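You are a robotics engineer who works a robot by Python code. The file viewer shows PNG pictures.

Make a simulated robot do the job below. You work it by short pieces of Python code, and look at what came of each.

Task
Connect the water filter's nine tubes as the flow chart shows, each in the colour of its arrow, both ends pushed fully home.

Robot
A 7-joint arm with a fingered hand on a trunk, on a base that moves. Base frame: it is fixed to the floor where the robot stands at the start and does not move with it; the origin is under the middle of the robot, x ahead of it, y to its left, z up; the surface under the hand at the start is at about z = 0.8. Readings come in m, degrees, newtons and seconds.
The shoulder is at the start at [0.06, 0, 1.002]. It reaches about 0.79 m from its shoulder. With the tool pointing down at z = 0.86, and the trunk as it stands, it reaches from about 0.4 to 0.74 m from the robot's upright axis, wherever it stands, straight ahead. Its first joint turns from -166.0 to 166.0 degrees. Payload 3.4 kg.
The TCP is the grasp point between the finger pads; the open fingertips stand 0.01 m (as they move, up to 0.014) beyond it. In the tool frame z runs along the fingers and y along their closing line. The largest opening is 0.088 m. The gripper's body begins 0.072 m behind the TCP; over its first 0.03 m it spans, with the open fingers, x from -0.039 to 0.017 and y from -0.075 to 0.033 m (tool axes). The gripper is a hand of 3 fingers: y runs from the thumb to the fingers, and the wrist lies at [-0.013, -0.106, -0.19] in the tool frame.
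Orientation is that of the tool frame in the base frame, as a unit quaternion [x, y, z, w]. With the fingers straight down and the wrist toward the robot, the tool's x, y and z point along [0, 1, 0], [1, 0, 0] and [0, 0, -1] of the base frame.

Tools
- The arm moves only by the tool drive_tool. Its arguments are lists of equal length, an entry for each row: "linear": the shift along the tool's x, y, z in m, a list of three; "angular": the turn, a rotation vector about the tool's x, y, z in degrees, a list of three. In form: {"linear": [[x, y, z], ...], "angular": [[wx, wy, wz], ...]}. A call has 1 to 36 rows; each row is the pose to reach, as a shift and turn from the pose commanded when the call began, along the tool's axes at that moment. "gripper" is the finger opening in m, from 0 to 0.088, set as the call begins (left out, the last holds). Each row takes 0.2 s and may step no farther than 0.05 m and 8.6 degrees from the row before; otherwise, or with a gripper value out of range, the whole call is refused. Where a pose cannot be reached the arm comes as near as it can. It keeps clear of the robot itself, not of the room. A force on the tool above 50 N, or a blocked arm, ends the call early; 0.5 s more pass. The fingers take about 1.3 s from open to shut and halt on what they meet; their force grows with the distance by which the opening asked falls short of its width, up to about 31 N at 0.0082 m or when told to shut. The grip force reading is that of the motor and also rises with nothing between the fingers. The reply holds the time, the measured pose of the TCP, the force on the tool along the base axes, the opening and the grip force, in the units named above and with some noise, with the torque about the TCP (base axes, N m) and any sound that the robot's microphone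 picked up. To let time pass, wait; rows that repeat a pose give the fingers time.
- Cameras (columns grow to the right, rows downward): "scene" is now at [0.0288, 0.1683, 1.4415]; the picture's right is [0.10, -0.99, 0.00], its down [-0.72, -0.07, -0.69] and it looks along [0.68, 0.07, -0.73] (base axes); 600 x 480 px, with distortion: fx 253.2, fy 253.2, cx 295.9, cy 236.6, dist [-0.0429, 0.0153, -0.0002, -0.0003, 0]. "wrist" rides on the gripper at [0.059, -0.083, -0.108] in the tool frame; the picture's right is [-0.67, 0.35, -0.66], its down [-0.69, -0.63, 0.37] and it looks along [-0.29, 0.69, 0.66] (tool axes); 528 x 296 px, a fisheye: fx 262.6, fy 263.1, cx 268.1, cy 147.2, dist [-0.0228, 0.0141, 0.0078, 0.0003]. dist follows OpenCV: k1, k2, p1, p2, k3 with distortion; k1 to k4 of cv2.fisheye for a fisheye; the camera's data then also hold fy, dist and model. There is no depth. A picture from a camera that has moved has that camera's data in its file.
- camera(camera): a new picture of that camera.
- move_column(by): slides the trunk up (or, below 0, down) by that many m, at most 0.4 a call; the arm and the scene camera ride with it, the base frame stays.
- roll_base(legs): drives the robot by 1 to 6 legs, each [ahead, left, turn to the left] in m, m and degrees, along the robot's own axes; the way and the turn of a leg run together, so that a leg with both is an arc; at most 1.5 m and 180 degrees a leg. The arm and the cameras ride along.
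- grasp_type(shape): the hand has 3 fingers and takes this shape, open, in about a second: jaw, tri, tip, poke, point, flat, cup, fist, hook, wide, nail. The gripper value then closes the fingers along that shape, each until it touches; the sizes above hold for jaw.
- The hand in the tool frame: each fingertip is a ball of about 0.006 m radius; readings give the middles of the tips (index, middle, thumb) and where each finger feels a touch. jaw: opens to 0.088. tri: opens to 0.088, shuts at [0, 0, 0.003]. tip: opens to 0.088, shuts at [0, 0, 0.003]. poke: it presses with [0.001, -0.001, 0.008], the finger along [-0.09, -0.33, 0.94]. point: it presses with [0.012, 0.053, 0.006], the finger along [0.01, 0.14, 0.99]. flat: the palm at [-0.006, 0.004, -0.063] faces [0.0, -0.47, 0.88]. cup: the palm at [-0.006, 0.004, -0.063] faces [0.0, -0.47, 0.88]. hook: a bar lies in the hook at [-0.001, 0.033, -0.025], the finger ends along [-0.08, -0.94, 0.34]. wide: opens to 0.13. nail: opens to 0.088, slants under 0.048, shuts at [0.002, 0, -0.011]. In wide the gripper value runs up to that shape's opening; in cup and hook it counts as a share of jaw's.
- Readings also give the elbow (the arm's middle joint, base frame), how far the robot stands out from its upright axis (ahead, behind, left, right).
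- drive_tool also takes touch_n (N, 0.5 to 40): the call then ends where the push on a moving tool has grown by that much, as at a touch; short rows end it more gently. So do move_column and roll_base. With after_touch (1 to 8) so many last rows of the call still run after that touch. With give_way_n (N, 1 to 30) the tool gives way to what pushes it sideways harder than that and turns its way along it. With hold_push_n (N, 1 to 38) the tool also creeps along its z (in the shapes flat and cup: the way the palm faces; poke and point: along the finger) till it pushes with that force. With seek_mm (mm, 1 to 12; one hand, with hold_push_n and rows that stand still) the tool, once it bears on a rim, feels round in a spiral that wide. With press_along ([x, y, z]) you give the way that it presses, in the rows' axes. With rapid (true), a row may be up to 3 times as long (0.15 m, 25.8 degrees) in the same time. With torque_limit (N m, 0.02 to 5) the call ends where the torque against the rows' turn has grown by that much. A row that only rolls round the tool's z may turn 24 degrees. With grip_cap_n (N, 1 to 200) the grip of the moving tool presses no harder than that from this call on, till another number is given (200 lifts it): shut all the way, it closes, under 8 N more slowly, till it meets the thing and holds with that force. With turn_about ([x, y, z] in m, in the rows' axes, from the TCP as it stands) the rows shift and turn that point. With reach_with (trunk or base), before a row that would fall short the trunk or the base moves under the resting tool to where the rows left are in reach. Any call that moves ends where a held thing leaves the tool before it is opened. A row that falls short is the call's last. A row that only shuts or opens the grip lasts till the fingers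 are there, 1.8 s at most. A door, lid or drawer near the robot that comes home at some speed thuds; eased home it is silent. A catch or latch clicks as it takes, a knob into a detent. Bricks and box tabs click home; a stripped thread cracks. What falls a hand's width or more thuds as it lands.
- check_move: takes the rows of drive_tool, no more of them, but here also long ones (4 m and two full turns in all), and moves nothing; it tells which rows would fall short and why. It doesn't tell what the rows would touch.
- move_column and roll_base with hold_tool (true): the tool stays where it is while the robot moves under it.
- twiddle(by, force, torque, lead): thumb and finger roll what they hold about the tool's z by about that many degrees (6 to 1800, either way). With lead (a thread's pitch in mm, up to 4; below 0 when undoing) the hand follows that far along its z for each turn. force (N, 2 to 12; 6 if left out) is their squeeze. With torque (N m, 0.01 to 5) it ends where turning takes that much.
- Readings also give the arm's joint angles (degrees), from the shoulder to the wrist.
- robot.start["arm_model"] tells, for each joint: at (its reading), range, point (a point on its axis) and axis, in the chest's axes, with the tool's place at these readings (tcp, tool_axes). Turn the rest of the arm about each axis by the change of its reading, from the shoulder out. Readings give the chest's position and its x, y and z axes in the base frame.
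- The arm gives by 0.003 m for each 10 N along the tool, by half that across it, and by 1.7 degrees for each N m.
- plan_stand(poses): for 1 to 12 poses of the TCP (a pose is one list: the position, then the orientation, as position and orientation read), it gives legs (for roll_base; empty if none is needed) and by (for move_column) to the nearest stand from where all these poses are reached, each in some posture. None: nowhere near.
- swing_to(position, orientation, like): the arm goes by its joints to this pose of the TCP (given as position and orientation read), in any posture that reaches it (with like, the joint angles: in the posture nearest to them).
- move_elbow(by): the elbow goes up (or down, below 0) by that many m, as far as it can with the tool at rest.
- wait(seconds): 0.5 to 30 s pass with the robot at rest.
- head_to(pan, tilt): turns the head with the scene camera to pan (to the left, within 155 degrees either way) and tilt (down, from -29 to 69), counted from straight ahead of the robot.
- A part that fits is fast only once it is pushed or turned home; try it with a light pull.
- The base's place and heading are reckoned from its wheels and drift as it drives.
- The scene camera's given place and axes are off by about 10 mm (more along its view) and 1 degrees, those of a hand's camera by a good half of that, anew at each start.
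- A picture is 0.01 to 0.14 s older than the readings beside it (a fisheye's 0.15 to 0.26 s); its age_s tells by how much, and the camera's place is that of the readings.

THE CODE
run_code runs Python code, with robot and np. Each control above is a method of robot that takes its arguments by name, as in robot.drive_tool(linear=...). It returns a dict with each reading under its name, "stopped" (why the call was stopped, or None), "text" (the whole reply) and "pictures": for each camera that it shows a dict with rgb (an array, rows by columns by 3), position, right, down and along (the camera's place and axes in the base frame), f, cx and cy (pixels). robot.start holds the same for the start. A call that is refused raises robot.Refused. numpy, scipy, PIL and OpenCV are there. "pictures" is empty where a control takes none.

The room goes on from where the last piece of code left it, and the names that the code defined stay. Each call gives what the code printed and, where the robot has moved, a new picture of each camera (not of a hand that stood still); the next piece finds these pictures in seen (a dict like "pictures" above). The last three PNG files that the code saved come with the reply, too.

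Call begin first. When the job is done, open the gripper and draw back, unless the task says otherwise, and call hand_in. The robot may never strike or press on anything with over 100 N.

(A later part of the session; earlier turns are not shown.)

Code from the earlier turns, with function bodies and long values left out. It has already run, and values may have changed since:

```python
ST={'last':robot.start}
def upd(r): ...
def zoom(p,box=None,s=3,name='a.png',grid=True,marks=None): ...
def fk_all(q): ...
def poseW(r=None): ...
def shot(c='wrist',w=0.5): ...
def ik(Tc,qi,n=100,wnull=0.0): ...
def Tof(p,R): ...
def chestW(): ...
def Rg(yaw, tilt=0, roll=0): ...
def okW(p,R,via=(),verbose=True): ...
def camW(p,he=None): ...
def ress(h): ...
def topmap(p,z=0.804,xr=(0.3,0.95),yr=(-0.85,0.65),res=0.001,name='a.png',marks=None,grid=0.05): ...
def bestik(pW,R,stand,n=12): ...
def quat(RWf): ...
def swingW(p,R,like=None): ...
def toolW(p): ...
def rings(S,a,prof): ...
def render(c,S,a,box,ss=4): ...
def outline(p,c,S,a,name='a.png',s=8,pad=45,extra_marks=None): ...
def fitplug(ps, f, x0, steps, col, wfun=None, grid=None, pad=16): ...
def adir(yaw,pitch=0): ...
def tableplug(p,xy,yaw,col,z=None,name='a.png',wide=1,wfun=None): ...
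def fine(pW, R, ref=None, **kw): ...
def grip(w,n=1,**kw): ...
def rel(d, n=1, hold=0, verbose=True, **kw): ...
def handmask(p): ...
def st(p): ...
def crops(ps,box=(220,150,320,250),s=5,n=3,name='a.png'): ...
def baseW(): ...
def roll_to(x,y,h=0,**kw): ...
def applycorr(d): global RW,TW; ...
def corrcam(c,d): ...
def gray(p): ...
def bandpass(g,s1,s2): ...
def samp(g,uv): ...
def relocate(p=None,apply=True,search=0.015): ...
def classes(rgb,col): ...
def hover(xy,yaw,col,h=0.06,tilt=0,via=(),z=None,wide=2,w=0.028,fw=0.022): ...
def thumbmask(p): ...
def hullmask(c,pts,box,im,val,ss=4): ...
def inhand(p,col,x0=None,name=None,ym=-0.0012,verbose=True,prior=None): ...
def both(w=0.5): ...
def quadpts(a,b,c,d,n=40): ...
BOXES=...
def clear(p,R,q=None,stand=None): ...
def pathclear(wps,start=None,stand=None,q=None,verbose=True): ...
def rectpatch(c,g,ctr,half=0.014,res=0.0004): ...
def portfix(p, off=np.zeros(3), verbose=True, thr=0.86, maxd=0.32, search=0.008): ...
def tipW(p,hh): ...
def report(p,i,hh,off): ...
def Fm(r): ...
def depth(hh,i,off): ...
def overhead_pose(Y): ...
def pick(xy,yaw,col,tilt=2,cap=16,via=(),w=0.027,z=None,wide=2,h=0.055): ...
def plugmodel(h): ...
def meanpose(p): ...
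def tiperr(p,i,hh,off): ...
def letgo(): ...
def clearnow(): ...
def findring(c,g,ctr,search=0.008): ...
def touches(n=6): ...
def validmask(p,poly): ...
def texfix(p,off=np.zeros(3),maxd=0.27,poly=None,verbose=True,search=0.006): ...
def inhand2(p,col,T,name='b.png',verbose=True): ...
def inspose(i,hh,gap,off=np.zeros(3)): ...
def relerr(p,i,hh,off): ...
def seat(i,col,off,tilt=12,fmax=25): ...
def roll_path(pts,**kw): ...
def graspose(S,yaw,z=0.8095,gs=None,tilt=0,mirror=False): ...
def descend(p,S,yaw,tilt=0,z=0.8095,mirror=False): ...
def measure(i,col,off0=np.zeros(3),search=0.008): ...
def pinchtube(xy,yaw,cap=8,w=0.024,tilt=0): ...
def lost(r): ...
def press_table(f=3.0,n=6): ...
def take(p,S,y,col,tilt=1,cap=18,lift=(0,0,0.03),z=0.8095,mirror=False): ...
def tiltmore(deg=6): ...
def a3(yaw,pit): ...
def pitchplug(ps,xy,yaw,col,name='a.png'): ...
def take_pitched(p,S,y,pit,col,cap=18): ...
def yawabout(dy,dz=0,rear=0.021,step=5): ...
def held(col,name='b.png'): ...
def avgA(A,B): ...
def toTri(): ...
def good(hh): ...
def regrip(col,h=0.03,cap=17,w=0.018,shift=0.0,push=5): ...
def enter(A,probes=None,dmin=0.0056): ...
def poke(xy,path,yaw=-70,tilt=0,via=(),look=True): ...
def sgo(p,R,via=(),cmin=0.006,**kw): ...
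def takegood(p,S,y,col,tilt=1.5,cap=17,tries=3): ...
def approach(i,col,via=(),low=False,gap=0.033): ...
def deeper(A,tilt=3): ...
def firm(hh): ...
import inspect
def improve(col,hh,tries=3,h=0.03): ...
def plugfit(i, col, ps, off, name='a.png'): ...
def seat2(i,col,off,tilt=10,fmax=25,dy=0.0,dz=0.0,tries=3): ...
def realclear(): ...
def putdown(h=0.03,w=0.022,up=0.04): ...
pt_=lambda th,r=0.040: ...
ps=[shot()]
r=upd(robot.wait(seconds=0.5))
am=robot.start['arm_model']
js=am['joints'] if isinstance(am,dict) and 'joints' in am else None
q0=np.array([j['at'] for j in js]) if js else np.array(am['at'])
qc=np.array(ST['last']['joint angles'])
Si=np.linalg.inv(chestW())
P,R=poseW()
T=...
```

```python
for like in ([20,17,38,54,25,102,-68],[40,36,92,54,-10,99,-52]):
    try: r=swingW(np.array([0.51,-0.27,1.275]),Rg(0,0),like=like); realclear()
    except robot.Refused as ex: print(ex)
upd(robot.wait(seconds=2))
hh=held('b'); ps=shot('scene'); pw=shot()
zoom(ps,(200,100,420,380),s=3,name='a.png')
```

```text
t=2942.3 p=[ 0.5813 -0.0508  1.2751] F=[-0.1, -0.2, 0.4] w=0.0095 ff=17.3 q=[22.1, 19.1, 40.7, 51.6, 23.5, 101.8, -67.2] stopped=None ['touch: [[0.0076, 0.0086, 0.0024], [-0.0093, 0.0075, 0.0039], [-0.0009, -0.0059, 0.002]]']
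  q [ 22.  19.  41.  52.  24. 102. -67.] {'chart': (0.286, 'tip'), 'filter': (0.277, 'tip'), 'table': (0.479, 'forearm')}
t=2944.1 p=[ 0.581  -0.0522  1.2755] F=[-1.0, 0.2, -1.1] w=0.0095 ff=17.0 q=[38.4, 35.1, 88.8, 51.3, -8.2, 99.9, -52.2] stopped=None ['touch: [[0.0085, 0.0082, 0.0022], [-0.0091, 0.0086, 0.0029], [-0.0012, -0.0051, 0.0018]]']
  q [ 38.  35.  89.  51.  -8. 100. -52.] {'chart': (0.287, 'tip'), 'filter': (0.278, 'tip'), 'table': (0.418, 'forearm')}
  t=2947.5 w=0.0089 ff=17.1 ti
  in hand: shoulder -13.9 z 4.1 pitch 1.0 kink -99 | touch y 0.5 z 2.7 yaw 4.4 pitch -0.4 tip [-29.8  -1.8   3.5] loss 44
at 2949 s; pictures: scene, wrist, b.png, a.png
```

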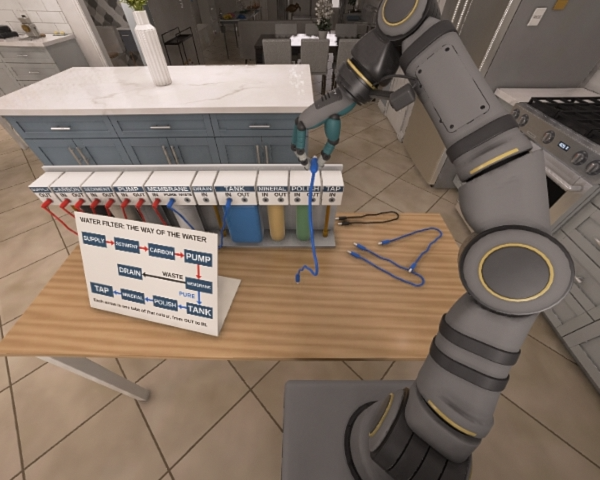

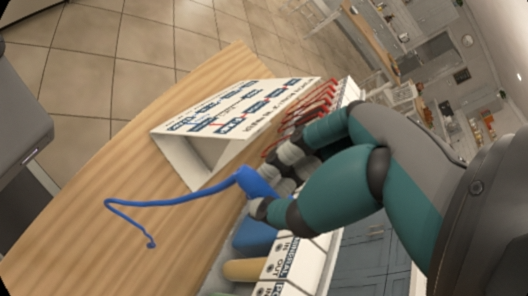

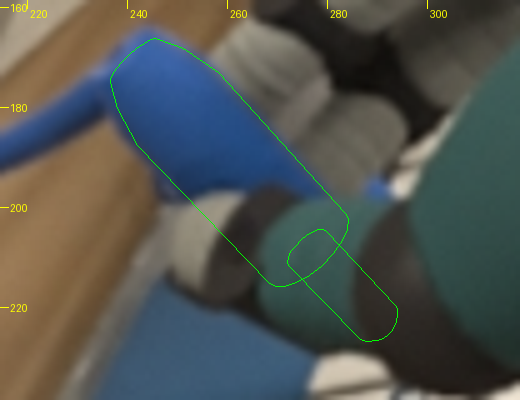

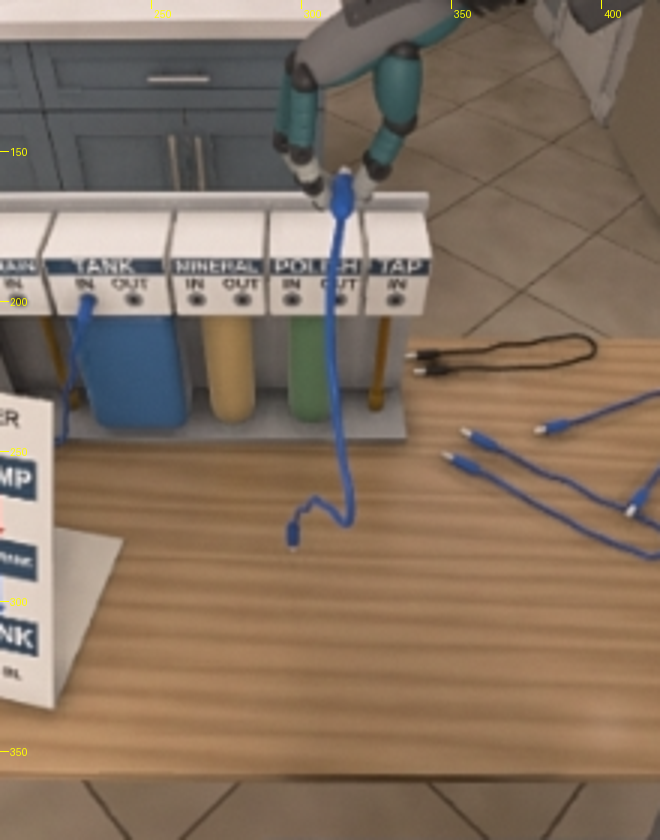

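```python
sgo(np.array([0.495,-0.325,1.275]),Rg(0,0),step=0.008,hold=3,verbose=False)
ims=[]
for P in ([0.495,-0.325,1.225],[0.50,-0.24,1.195],[0.52,-0.16,1.155],[0.58,-0.13,1.11]):
    sgo(np.array(P),Rg(0,0),step=0.008,hold=1,verbose=False)
    ims.append(shot('scene')); realclear()
crops(ims,box=(220,140,380,350),s=3,name='a.png',n=4)
```

```text
q [ 65.  35.  99.  74.  -3.  92. -61.] {'chart': (0.298, 'finger'), 'filter': (0.259, 'tip'), 'table': (0.431, 'thumb')}
  q [ 55.  33.  95.  79.  -3.  80. -56.] {'chart': (0.213, 'tip'), 'filter': (0.238, 'tip'), 'table': (0.4, 'thumb')}
  q [ 32.  36.  81.  76.  -8.  72. -50.] {'chart': (0.122, 'tip'), 'filter': (0.202, 'tip'), 'table': (0.361, 'thumb')}
  q [ 14.  48.  70.  60. -16.  73. -52.] {'chart': (0.08, 'tip'), 'filter': (0.13, 'tip'), 'table': (0.316, 'thumb')}
at 2971 s; pictures: scene, wrist, a.png
```

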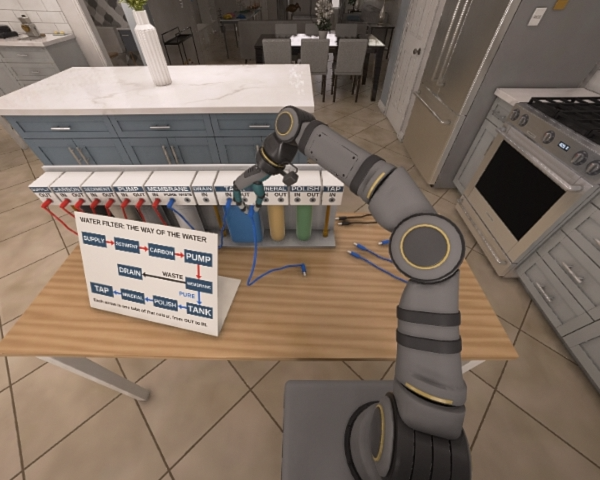

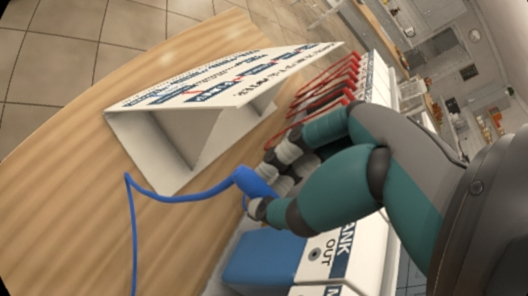

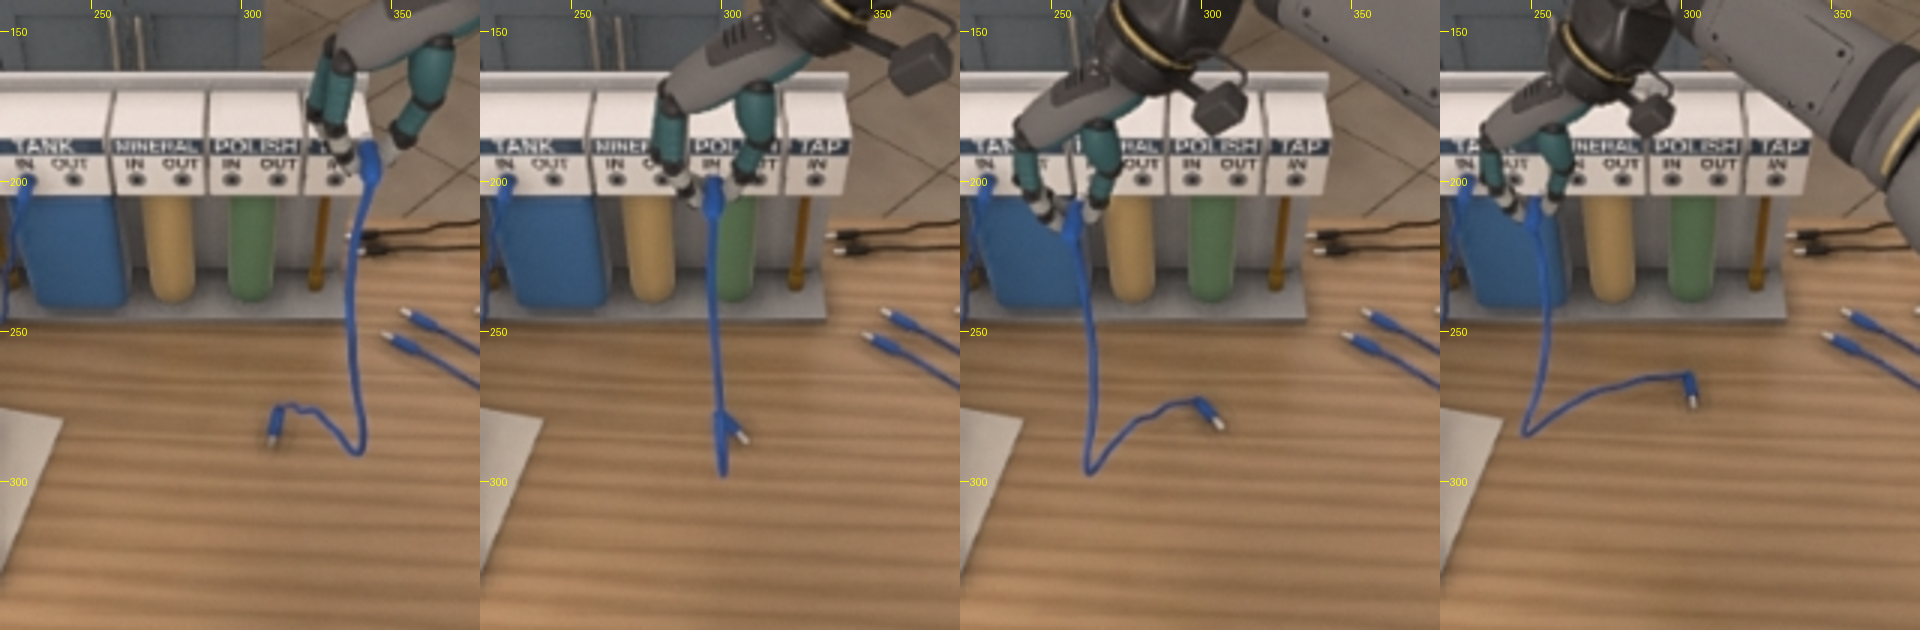

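```python
r=roll_to(0.15,-0.29,0,hold_tool=True); realclear()
p=relocate()
A=approach(12,'b')
print(A['off'],A['hh'],ST['last']['width'])
```

```text
base [ 0.1515 -0.2953  0.0333] stopped None ['touch: [[0.0079, 0.0079, 0.0029], [-0.0059, 0.0074, 0.0032], [0.0008, -0.0052, 0.0016]]'] w 0.0097
  q [ 55.  38.  90.  91.  -6.  69. -61.] {'chart': (0.082, 'tip'), 'filter': (0.13, 'tip'), 'table': (0.287, 'upper')}
relocate [-0.0009  0.0019 -0.065 ] scores [0.91 0.86 0.31 0.33 0.98 0.95 0.9  0.91 0.93 0.92 0.91 0.94]
base [ 0.1506 -0.2932 -0.0317]
clear {'chart': (np.float64(0.079), 'tip', [0.6, -0.12, 1.11]), 'filter': (np.float64(0.043), 'palm', [0.66, -0.08, 1.03]), 'table': (np.float64(0.232), 'thumb', [0.66, -0.08, 1.03])} ik err 0.000 margin 43 [ 27.  52.  70.  75. -17.  63. -60.]
  texfix mm [ 1.7 -1.  -0.3] n 2471 rms 0.22
  ring mm [ 1.7 -1.1 -0.4] 0.96
  in hand: shoulder -8.4 z 3.4 pitch -4.4 kink -111 | touch y 0.4 z 2.7 yaw 6.9 pitch -1.5 tip [-24.2  -2.5   1.4] loss 79
[ 0.0017 -0.0011 -0.0004] {'S': array([-0.0083, -0.0006,  0.0023]), 'a': array([-0.9912, -0.1191, -0.0569]), 'x': array([  -0.0084,    0.0034,   -4.3738, -110.7199]), 'loss': np.float64(79.307373046875)} 0.0093
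at 2980 s; pictures: scene, wrist, b.png, a.png
```

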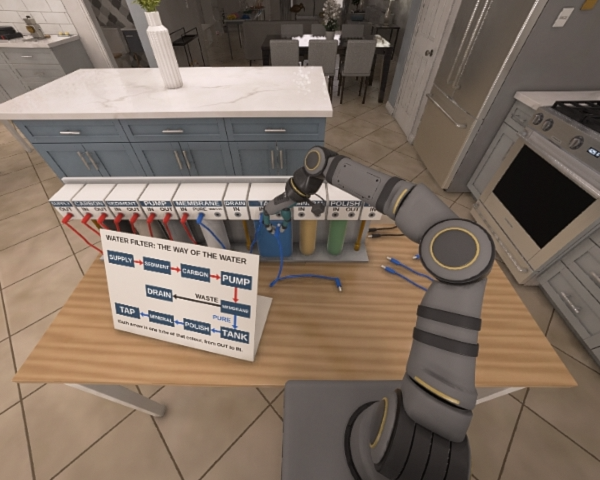

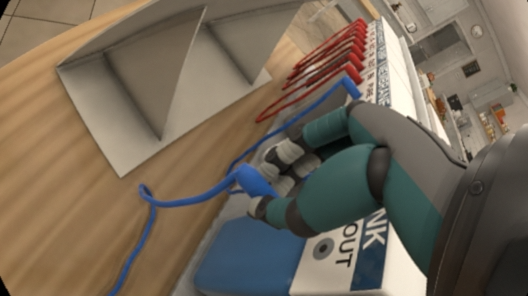

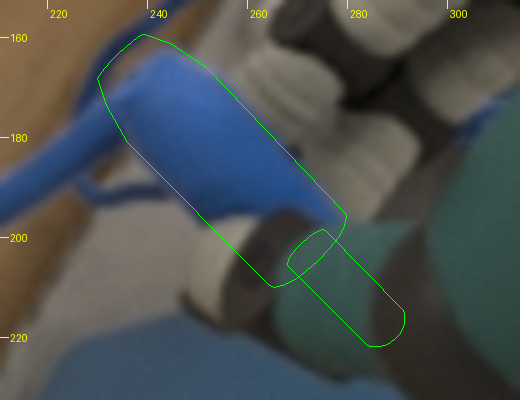

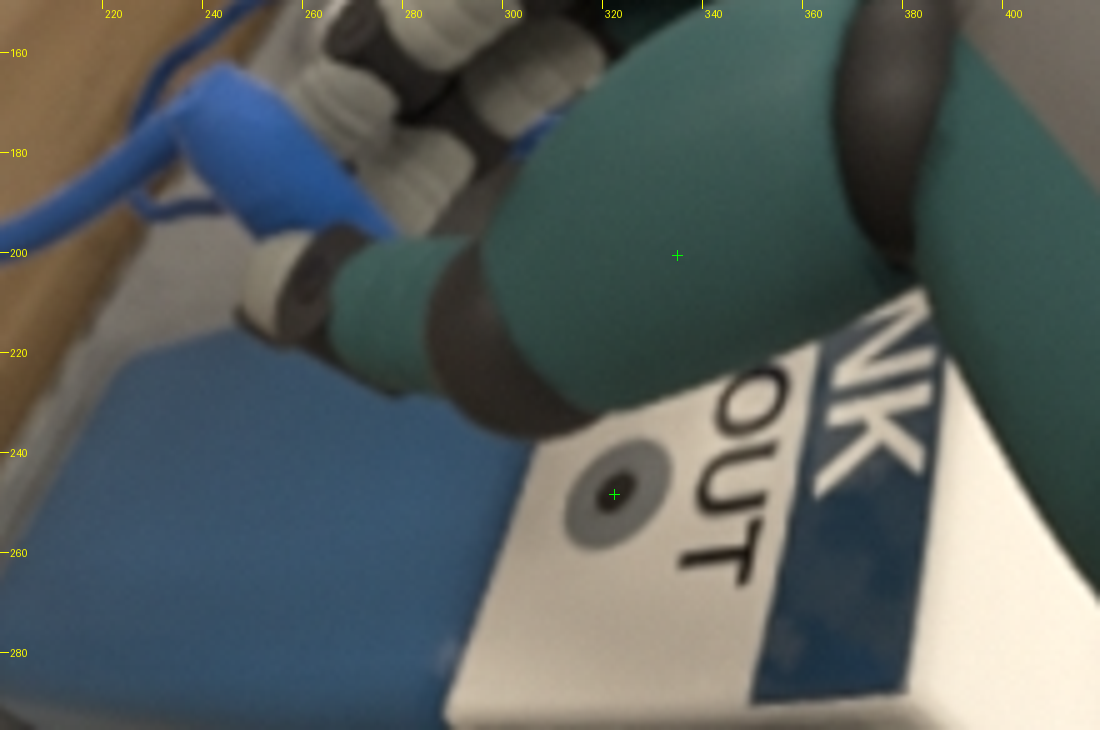

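```python
def sethh(A,sh,z,pit,ym,yaw):
    a=np.array([-np.cos(np.radians(pit)),-np.tan(np.radians(yaw)),np.sin(np.radians(pit))]); a/=np.linalg.norm(a)
    A['hh']['S']=np.array([0,ym/1000,z/1000])-a*sh/1000; A['hh']['a']=a; print((A['hh']['S']+0.016*a)*1000)
    pt,Rt=toolW(A['p']); outline(A['p'],camW(A['p']),pt+Rt@A['hh']['S'],Rt@a,name='b.png',s=5,pad=40)
sethh(A,-13,3.0,0.5,0.4,4.5)
PR2=[np.array(x)/1000 for x in ([-0.8,1.8],[-0.5,-0.5],[1.5,1.8],[-0.5,3.8],[-2.8,1.0],[1.5,-0.7],[0,-2.6],[-2.6,-1.2],[1.8,3.9],[-2.6,3.5])]
ok=enter(A,probes=PR2[:6]); print(ok)
```

```text
[-28.9095  -1.8753   3.2523]
  at gap [[-3.4, 3.5, -1.3], [-3.5, 3.5, -1.3]]
  probe [-0.8  1.8] tip-port [6.2 0.3 0.6] [-0.9  1.   0.8] None w 0.0089
    6.5 [-1.6  0.2  0.1] ;    8.6 [-3.4  1.6  0.4] ;    9.7 [-3.8  1.  -0.1] ;    10.5 [-3.1  0.7  0.6] ;    12.0 [-3.5 -0.2  0. ] ;    12.9 [-7.2 -0.3 -0.3] ;
  final tip-port [13.9  1.5  1.8] w 0.0089
True
at 2992 s; pictures: scene, wrist, b.png, c.png
```

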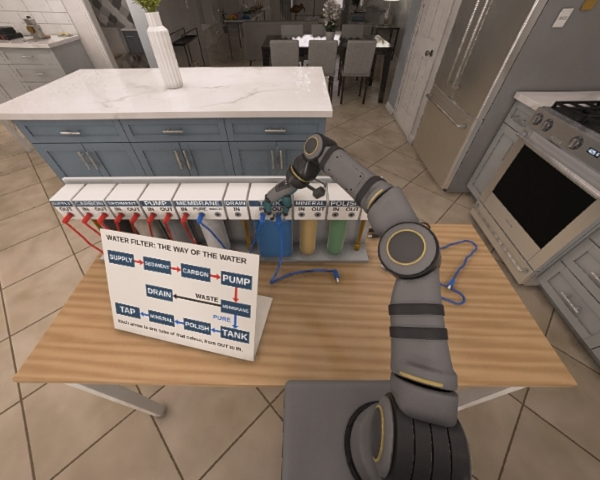

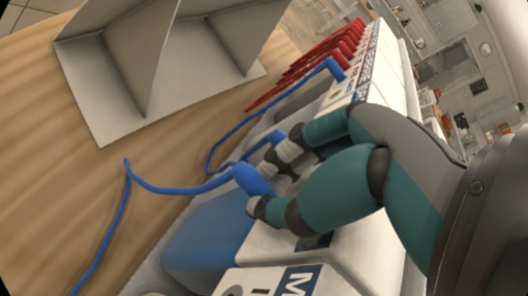

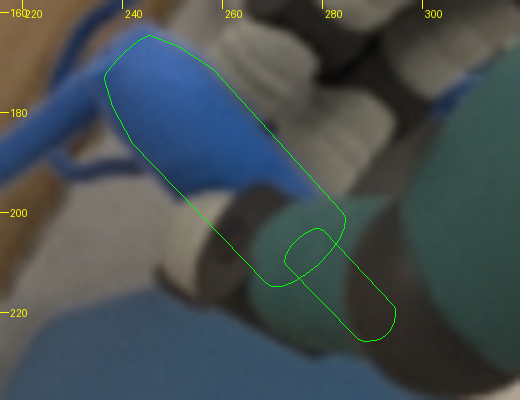

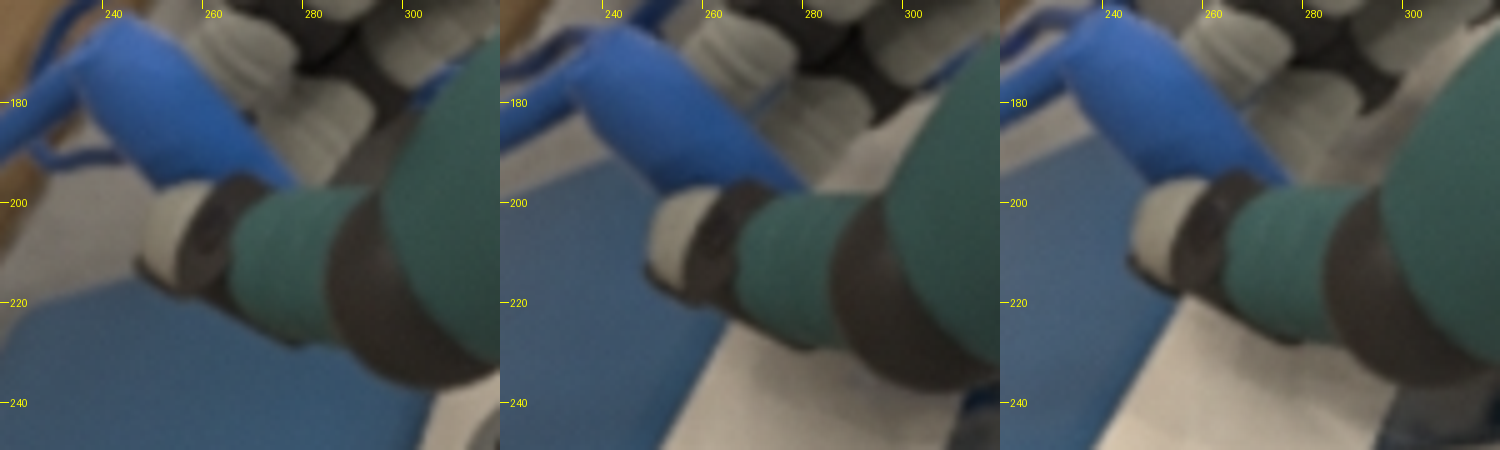

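```python
letgo()
p=shot(); zoom(p,(150,150,330,296),s=5,name='a.png')
res=seat2(12,'b',A['off']+[0,0,0.0],dy=0.001)
```

```text
tips [[2.0, 0.1, 2.4], [-5.4, -2.3, 1.7]]
  texfix mm [ 4.4  0.  -2.6] n 1996 rms 0.16
  to axis [  0.1   5.7 -18.6]
  contact at [-52.9   4.1   0.4] touch
1.7:4/-0/-0  2.0:6/-1/-1  2.1:7/-1/-2  2.0:10/-2/-1  2.3:13/-2/-2  2.9:15/-2/-2  3.0:17/-2/-2  3.4:19/-2/-1  3.8:22/-2/-2  3.9:22/-3/-2  4.2:24/-5/-3  4.3:26/-4/-3  
  F [-26.1  -4.5  -3.2] no snap
at 3036 s; pictures: scene, wrist, a.png, c.png
```

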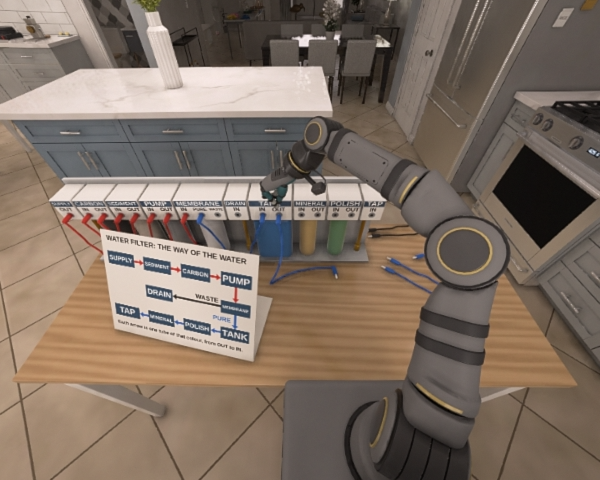

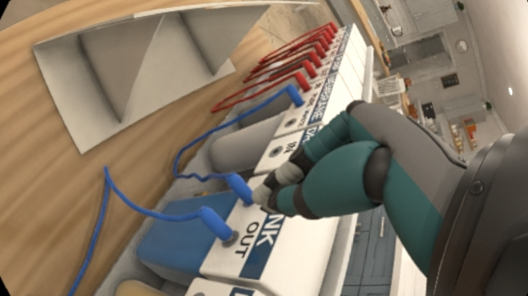

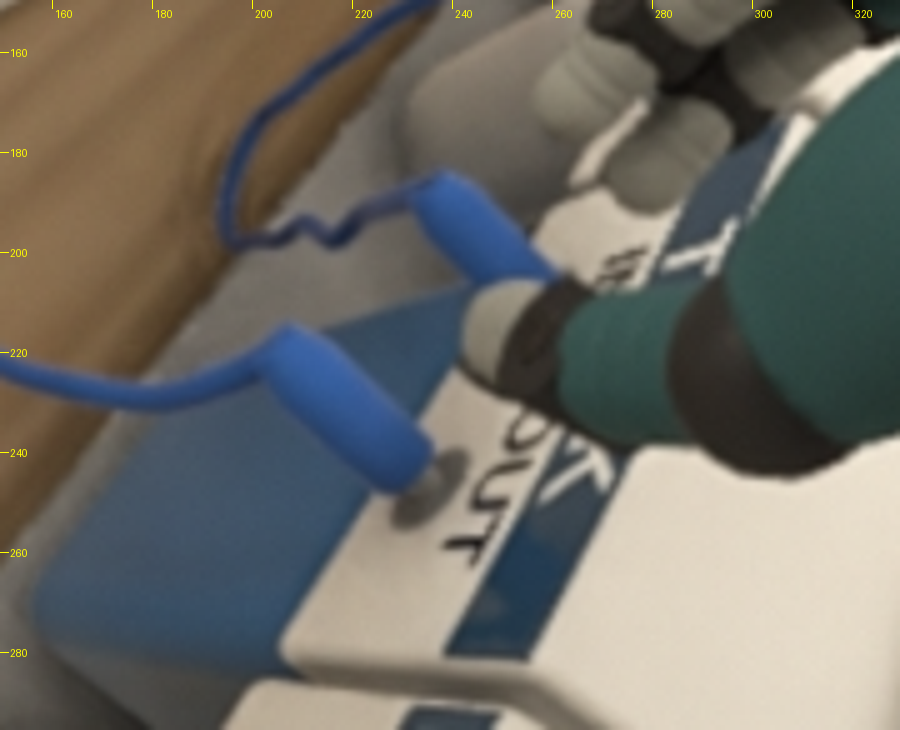

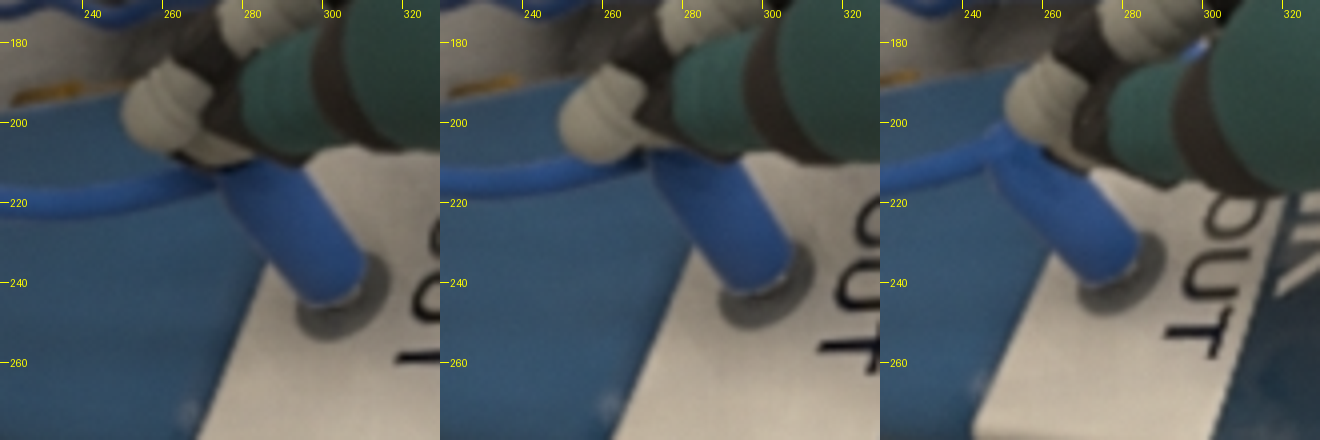

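```python
src=inspect.getsource(seat2)
src=src.replace("r=rel([0.0014 if (not Fs or -Fs[-1][0]<8) else 0.001,0,0],1,hold=2,verbose=False)",
 "Fl=Fs[-1] if Fs else np.zeros(3); g_=0.00018*(-Fl[0]>7)\n            r=rel([0.0014 if -Fl[0]<8 else 0.001,np.clip(Fl[1]*g_,-0.0005,0.0005),np.clip(Fl[2]*g_,-0.0005,0.0005)],1,hold=2,verbose=False)")
src=src.replace("o=off if o is None else (o*0.5+off*0.5)","o=off if o is None else off+np.clip((o-off)*0.4,-0.0006,0.0006)")
SEAT2SRC=src; exec(src)
res=seat2(12,'b',A['off'],dy=0.0005,dz=0.0005,fmax=28)
```

```text
tips [[1.7, 3.5, 3.4], [-1.7, -4.3, 1.6]]
  texfix mm [ 3.2  0.3 -0.9] n 1950 rms 0.15
  to axis [  0.3   3.3 -17.4]
  contact at [-45.5   4.9   4. ] touch
1.6:3/0/0  1.7:4/0/0  2.3:7/-0/0  1.6:7/-0/0  4.6:10/-1/1  5.1:11/-1/0  3.1:12/-0/0  3.7:13/-1/1  8.3:10/-1/0 ['heard: snap'] 8.4:11/-1/0  8.4:12/-1/0  8.6:15/-0/0  7.9:17/-2/1  8.0:17/-2/1  8.3:20/-1/-0  9.9:23/-1/1  10.1:26/-1/0  10.3:28/-0/-0  
  F [-28.1  -0.3  -0.1] SNAP
at 3069 s; pictures: scene, wrist, c.png
```

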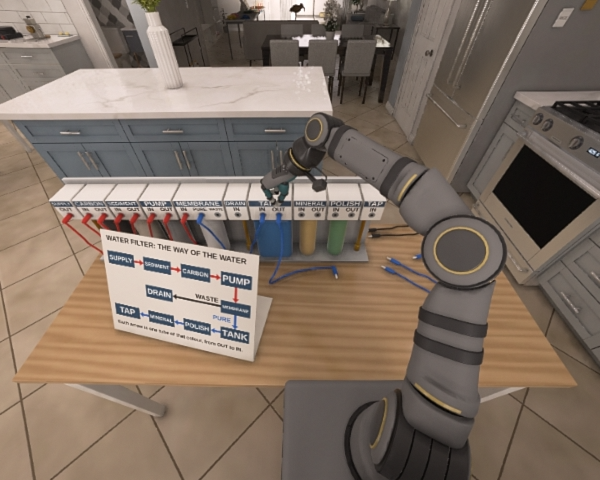

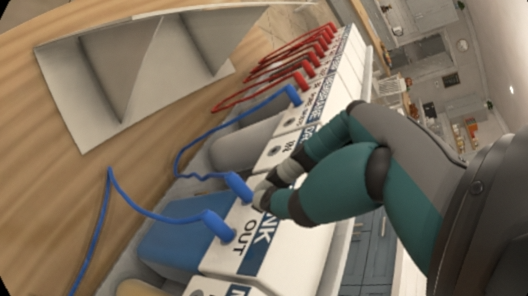

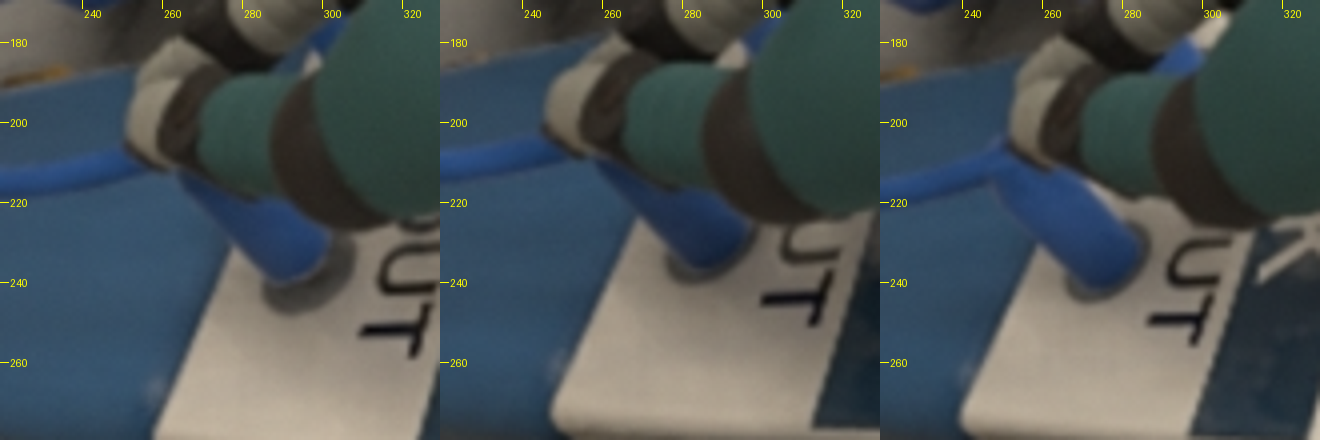

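```python
toTri()
sgo(np.array([0.60,-0.26,0.92]),Rg(-20,0),via=[(np.array([0.62,-0.24,1.12]),Rg(0,0))],hold=1)
p=shot()
topmap(p,z=0.804,xr=(0.50,0.72),yr=(-0.36,-0.04),res=0.0003,name='a.png',grid=0.02)
```

```text
t=3075.5 p=[ 0.6587 -0.0051  0.917 ] F=[-1.3, 0.9, 0.6] w=0.0251 ff=0.1 q=[67.4, 46.1, 69.4, 113.8, -9.6, 38.1, -72.1] stopped=None err mm [-3.4  3.6 -3. ] deg 0.4 ["joints allow a turn about the tool's z of: [50.0, -150.0]"]
at 3076 s; pictures: scene, wrist, a.png
```

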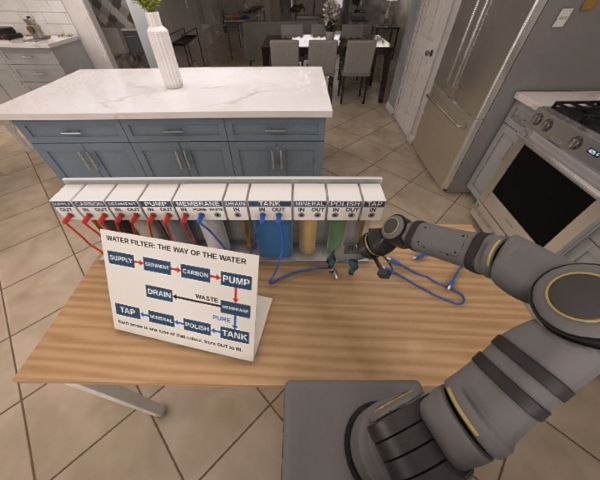

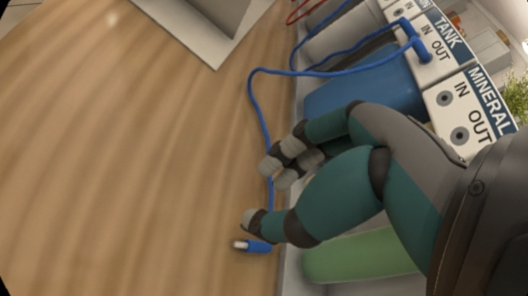

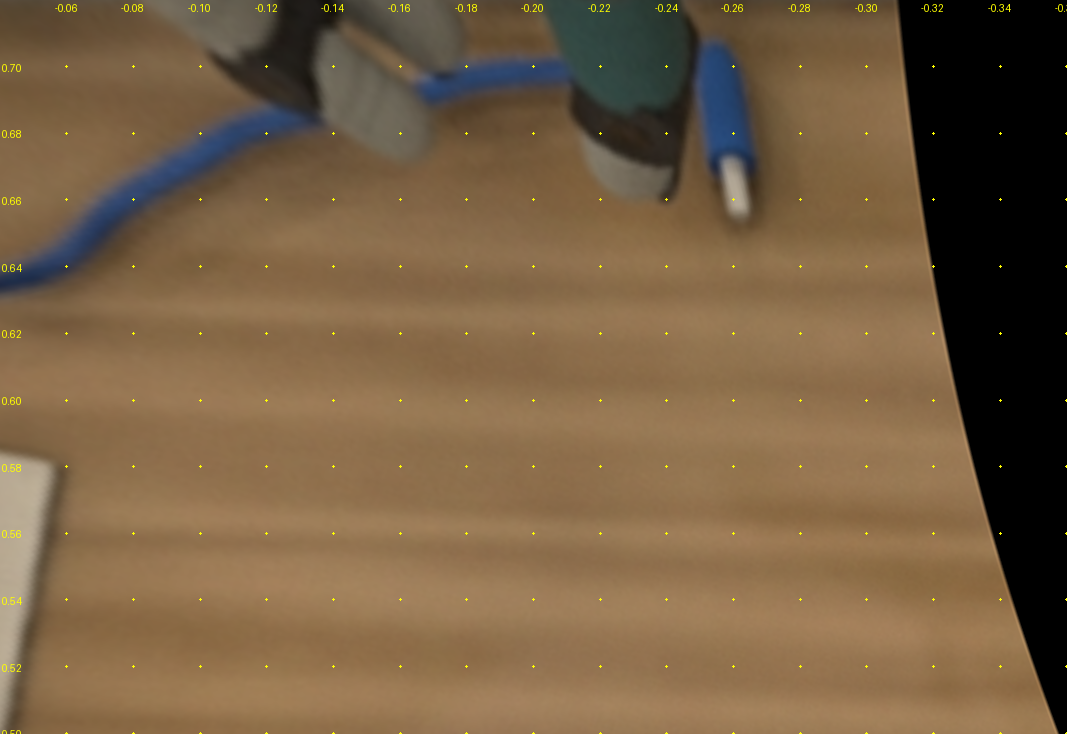

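```python
upd(robot.grasp_type(shape='poke'))
R=Rg(-10,20)
sgo(np.array([0.70,-0.205,0.865]),R,hold=1,step=0.02); realclear()
p2=shot()
topmap(p2,z=0.804,xr=(0.60,0.76),yr=(-0.32,-0.06),res=0.0003,name='a.png',grid=0.02)
print(BOXES)
for X in (0.70,0.706,0.71): print(X,clear(np.array([X,-0.205,0.81]),R))
```

```text
t=3079.5 p=[0.7362 0.0763 0.868 ] F=[0.8, 0.2, 0.3] w=0.0000 ff=0.1 q=[45.6, 57.6, 58.3, 99.9, -22.3, 22.7, -79.8] stopped=None err mm [ 2.4 -3.7  3. ] deg 0.5 ["joints allow a turn about the tool's z of: [360.0, -140.0]"]
  q [ 46.  58.  58. 100. -22.  23. -80.] {'chart': (0.203, 'palm'), 'filter': (0.008, 'tip'), 'table': (0.073, 'thumb')}
{'header': ([0.7218, -0.375, 1.003], [0.815, 0.566, 1.075]), 'back': ([0.808, -0.385, 0.8], [0.83, 0.575, 1.105]), 'cans': ([0.726, -0.36, 0.8], [0.83, 0.56, 1.0]), 'base': ([0.72, -0.385, 0.8], [0.85, 0.575, 0.81])}
0.7 {'chart': (np.float64(0.21870320348487868), 'finger'), 'filter': (np.float64(0.0027332408420405246), 'tip'), 'table': (np.float64(0.014595389311788729), 'thumb')}
0.706 {'chart': (np.float64(0.2216986709165308), 'finger'), 'filter': (np.float64(-0.0032667591579594807), 'tip'), 'table': (np.float64(0.014595389311788729), 'thumb')}
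0.71 {'chart': (np.float64(0.22375989102349056), 'finger'), 'filter': (np.float64(-0.007), 'tip'), 'table': (np.float64(0.014595389311788729), 'thumb')}
at 3080 s; pictures: scene, wrist, a.png
```

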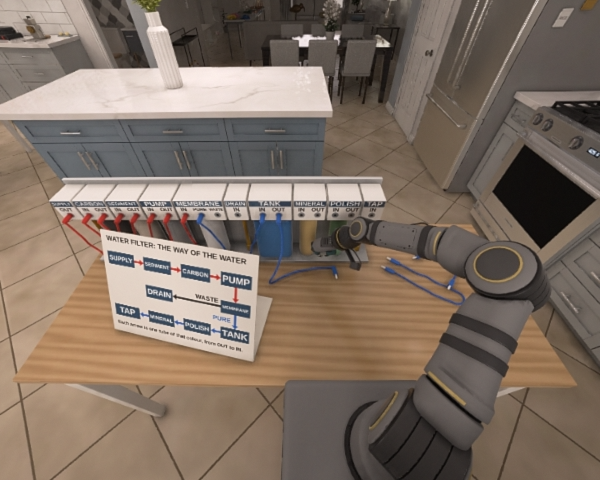

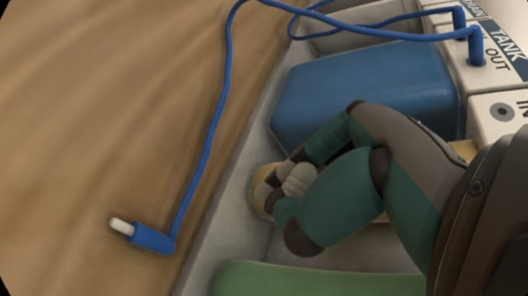

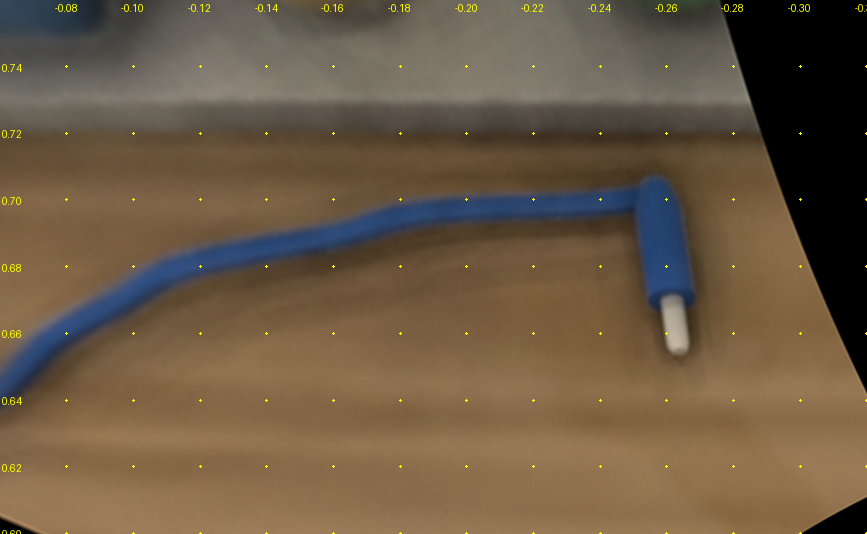

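```python
def poke2(xy,path,yaw,tilt,cmin=0.004,tn=4):
    upd(robot.grasp_type(shape='poke')); R=Rg(yaw,tilt); ft=np.array([0.002,0.002,0.0023])
    t=np.array([xy[0],xy[1],0.826])-R@ft
    wp=[(t+[-0.005,0,0.03],R),(t,R)]
    w,_,_=pathclear(wp+[(t+[0,0,-0.02],R)]+[(np.array([a,b,0.806])-R@ft,R) for a,b in path])
    if min(w['chart'][0],w['filter'][0])<cmin: print('too near'); return
    sgo(*wp[-1],via=wp[:-1],step=0.02,hold=1,verbose=False,cmin=cmin)
    pa=shot(); pt,Rt=toolW(pa); e=np.array([xy[0],xy[1],0.806])-(0.5*pt+0.5*poseW()[0]+Rt@ft)
    rel([e[0],e[1],-0.004],1,hold=1,verbose=False)
    r=rel([0,0,e[2]+0.002],6,touch_n=1.8); rel([0,0,0.001],1,verbose=False)
    ps=[shot()]; cur=np.array(xy,float)
    for q in path:
        d=np.array(q)-cur; cur=np.array(q,float); r=rel([d[0],d[1],0],max(2,int(np.linalg.norm(d)/0.006)),touch_n=tn,verbose=False)
        if r['stopped']: print(r['stopped'][:60])
        ps.append(shot())
    rel([0,0,0.05],3,verbose=False); pa=shot()
    crops(ps,box=(150,100,330,296),s=2,name='b.png',n=len(ps))
    c=np.array(path[-1]); topmap(pa,z=0.806,xr=(c[0]-0.08,c[0]+0.1),yr=(c[1]-0.1,c[1]+0.09),res=0.0003,name='a.png',grid=0.02)
    return pa
pa=poke2((0.701,-0.142),[(0.68,-0.19),(0.64,-0.215),(0.585,-0.205)],yaw=-10,tilt=14)
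```

```text
clear {'chart': (np.float64(0.167), 'flange', [0.7, -0.14, 0.86]), 'filter': (np.float64(0.001), 'tip', [0.7, -0.14, 0.81]), 'table': (np.float64(0.014), 'thumb', [0.59, -0.21, 0.81])} ik err 0.000 margin 23 [ 54.  55.  55. 124. -24.  10. -80.]
too near
at 3081 s; pictures: scene, wrist
```

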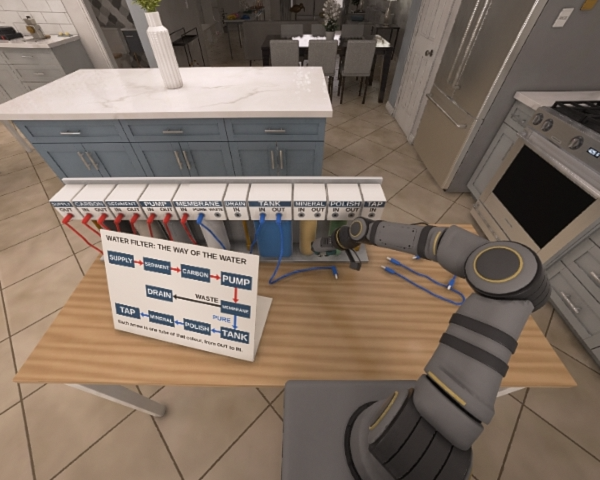

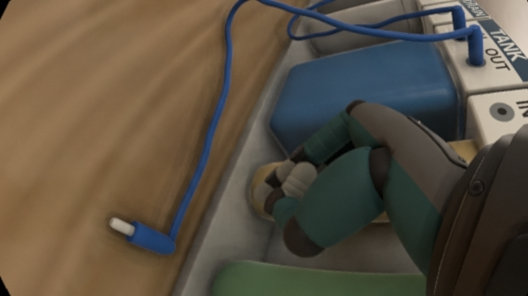

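```python
rel([-0.03,0,0],2,verbose=False)
r=roll_to(0.10,-0.38,0,hold_tool=True); realclear(); p=relocate()
pa=poke2((0.701,-0.142),[(0.68,-0.19),(0.64,-0.215),(0.585,-0.205)],yaw=-10,tilt=14,cmin=0.0)
```

```text
base [ 0.1007 -0.3777  0.0173] stopped None [] w 0.0
  q [ 27.  57.  51.  92. -22.  20. -70.] {'chart': (0.186, 'palm'), 'filter': (0.037, 'tip'), 'table': (0.071, 'thumb')}
relocate [-0.0001  0.0004 -0.043 ] scores [0.87 0.87 0.95 0.97 0.97 0.94 0.9  0.93 0.93 0.9  0.88 0.92]
base [ 0.1003 -0.3774 -0.031 ]
clear {'chart': (np.float64(0.167), 'flange', [0.7, -0.14, 0.86]), 'filter': (np.float64(0.001), 'tip', [0.7, -0.14, 0.81]), 'table': (np.float64(0.014), 'thumb', [0.59, -0.21, 0.81])} ik err 0.000 margin 38 [ 31.  56.  49. 109. -21.   9. -69.]
t=3090.8 W=[ 0.6987 -0.1448  0.8103] F=[ 0.7 -0.4  0.5] w=0.0000 ff=0.0 ["stopped in row 6: the force on the tool changed by as much as was asked; the commanded pose now lies on the row's line, as far along as the tool got"]
at 3104 s; pictures: scene, wrist, b.png, a.png
```

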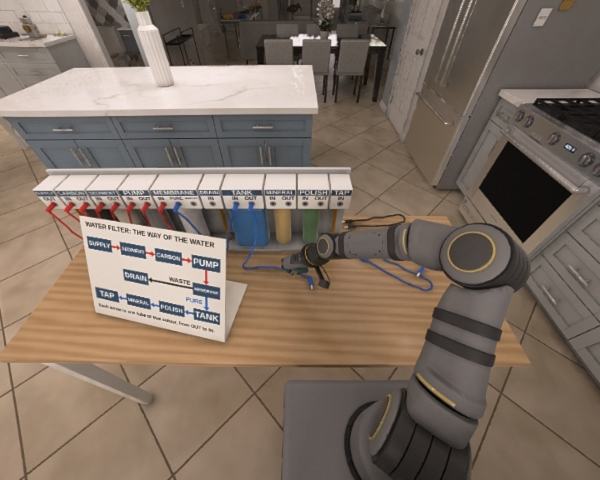

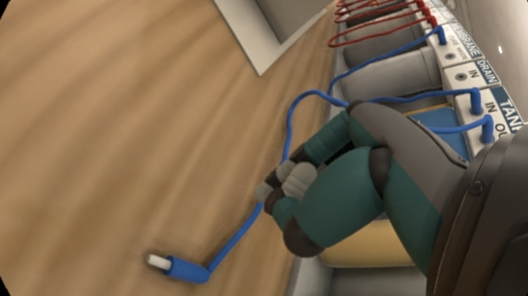

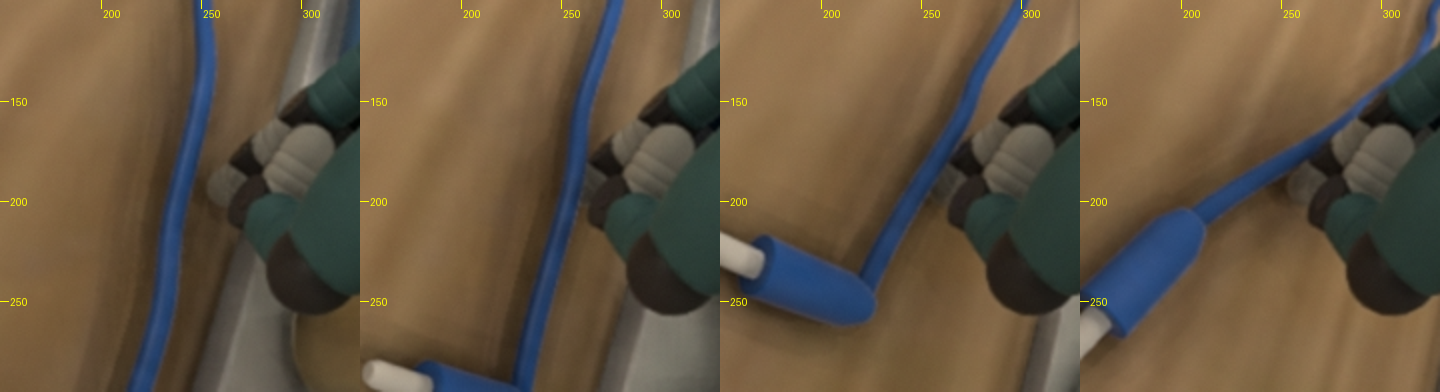

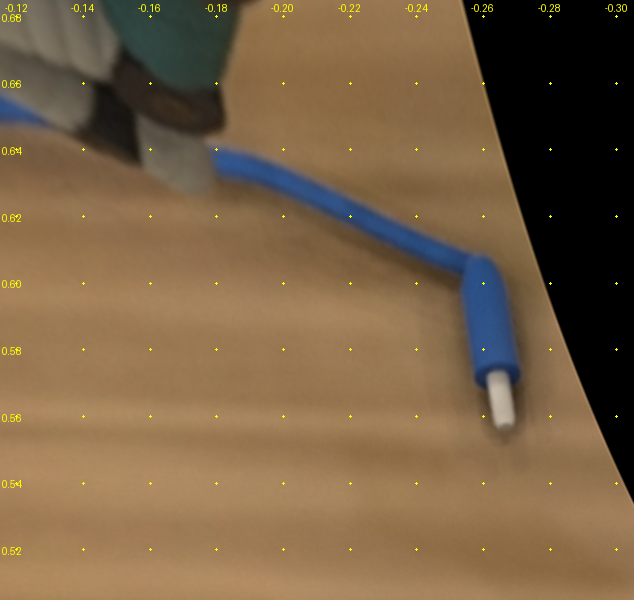

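```python
S,y=tableplug(pa,(0.573,-0.264),-172,'b',wide=2,wfun=handmask)
upd(robot.grasp_type(shape='tri')); upd(robot.drive_tool(linear=[[0,0,0]],angular=[[0,0,0]],gripper=0.023))
sgo(np.array([0.56,-0.28,0.89]),Rg(-40,0),hold=1,verbose=False)
r=roll_to(0.05,-0.48,0,hold_tool=True); realclear(); p=relocate()
gp,gR=graspose(S,y,tilt=1.5)
via=[(np.array([0.56,-0.28,0.88]),Rg(-100,0))]
pathclear(via+[(gp+[0,0,0.045]+adir(y)*0.022,gR),(gp,gR)]); print(okW(gp,gR,via))
```

```text
plug [ 0.5725 -0.264   0.8063] yaw -170.6 loss 306.5
base [ 0.0491 -0.4815 -0.2981] stopped None [] w 0.0238
  q [ 18.  40.  41. 104.  -4.  14. -37.] {'chart': (0.219, 'finger'), 'filter': (0.124, 'finger'), 'table': (0.096, 'thumb')}
relocate [ 0.0012  0.0008 -0.0965] scores [0.92 0.95 0.96 0.98 0.97 0.97 0.9  0.93 0.91 0.89 0.89 0.87]
base [ 0.0495 -0.4808 -0.3946]
clear {'chart': (np.float64(0.063), 'wrist', [0.56, -0.27, 0.85]), 'filter': (np.float64(0.067), 'camera', [0.58, -0.26, 0.81]), 'table': (np.float64(0.015), 'thumb', [0.58, -0.26, 0.81])} ik err 0.000 margin 31 [-57.  87. -63.  42.  31.  83. 105.]
True
at 3115 s; pictures: scene, wrist, a.png
```

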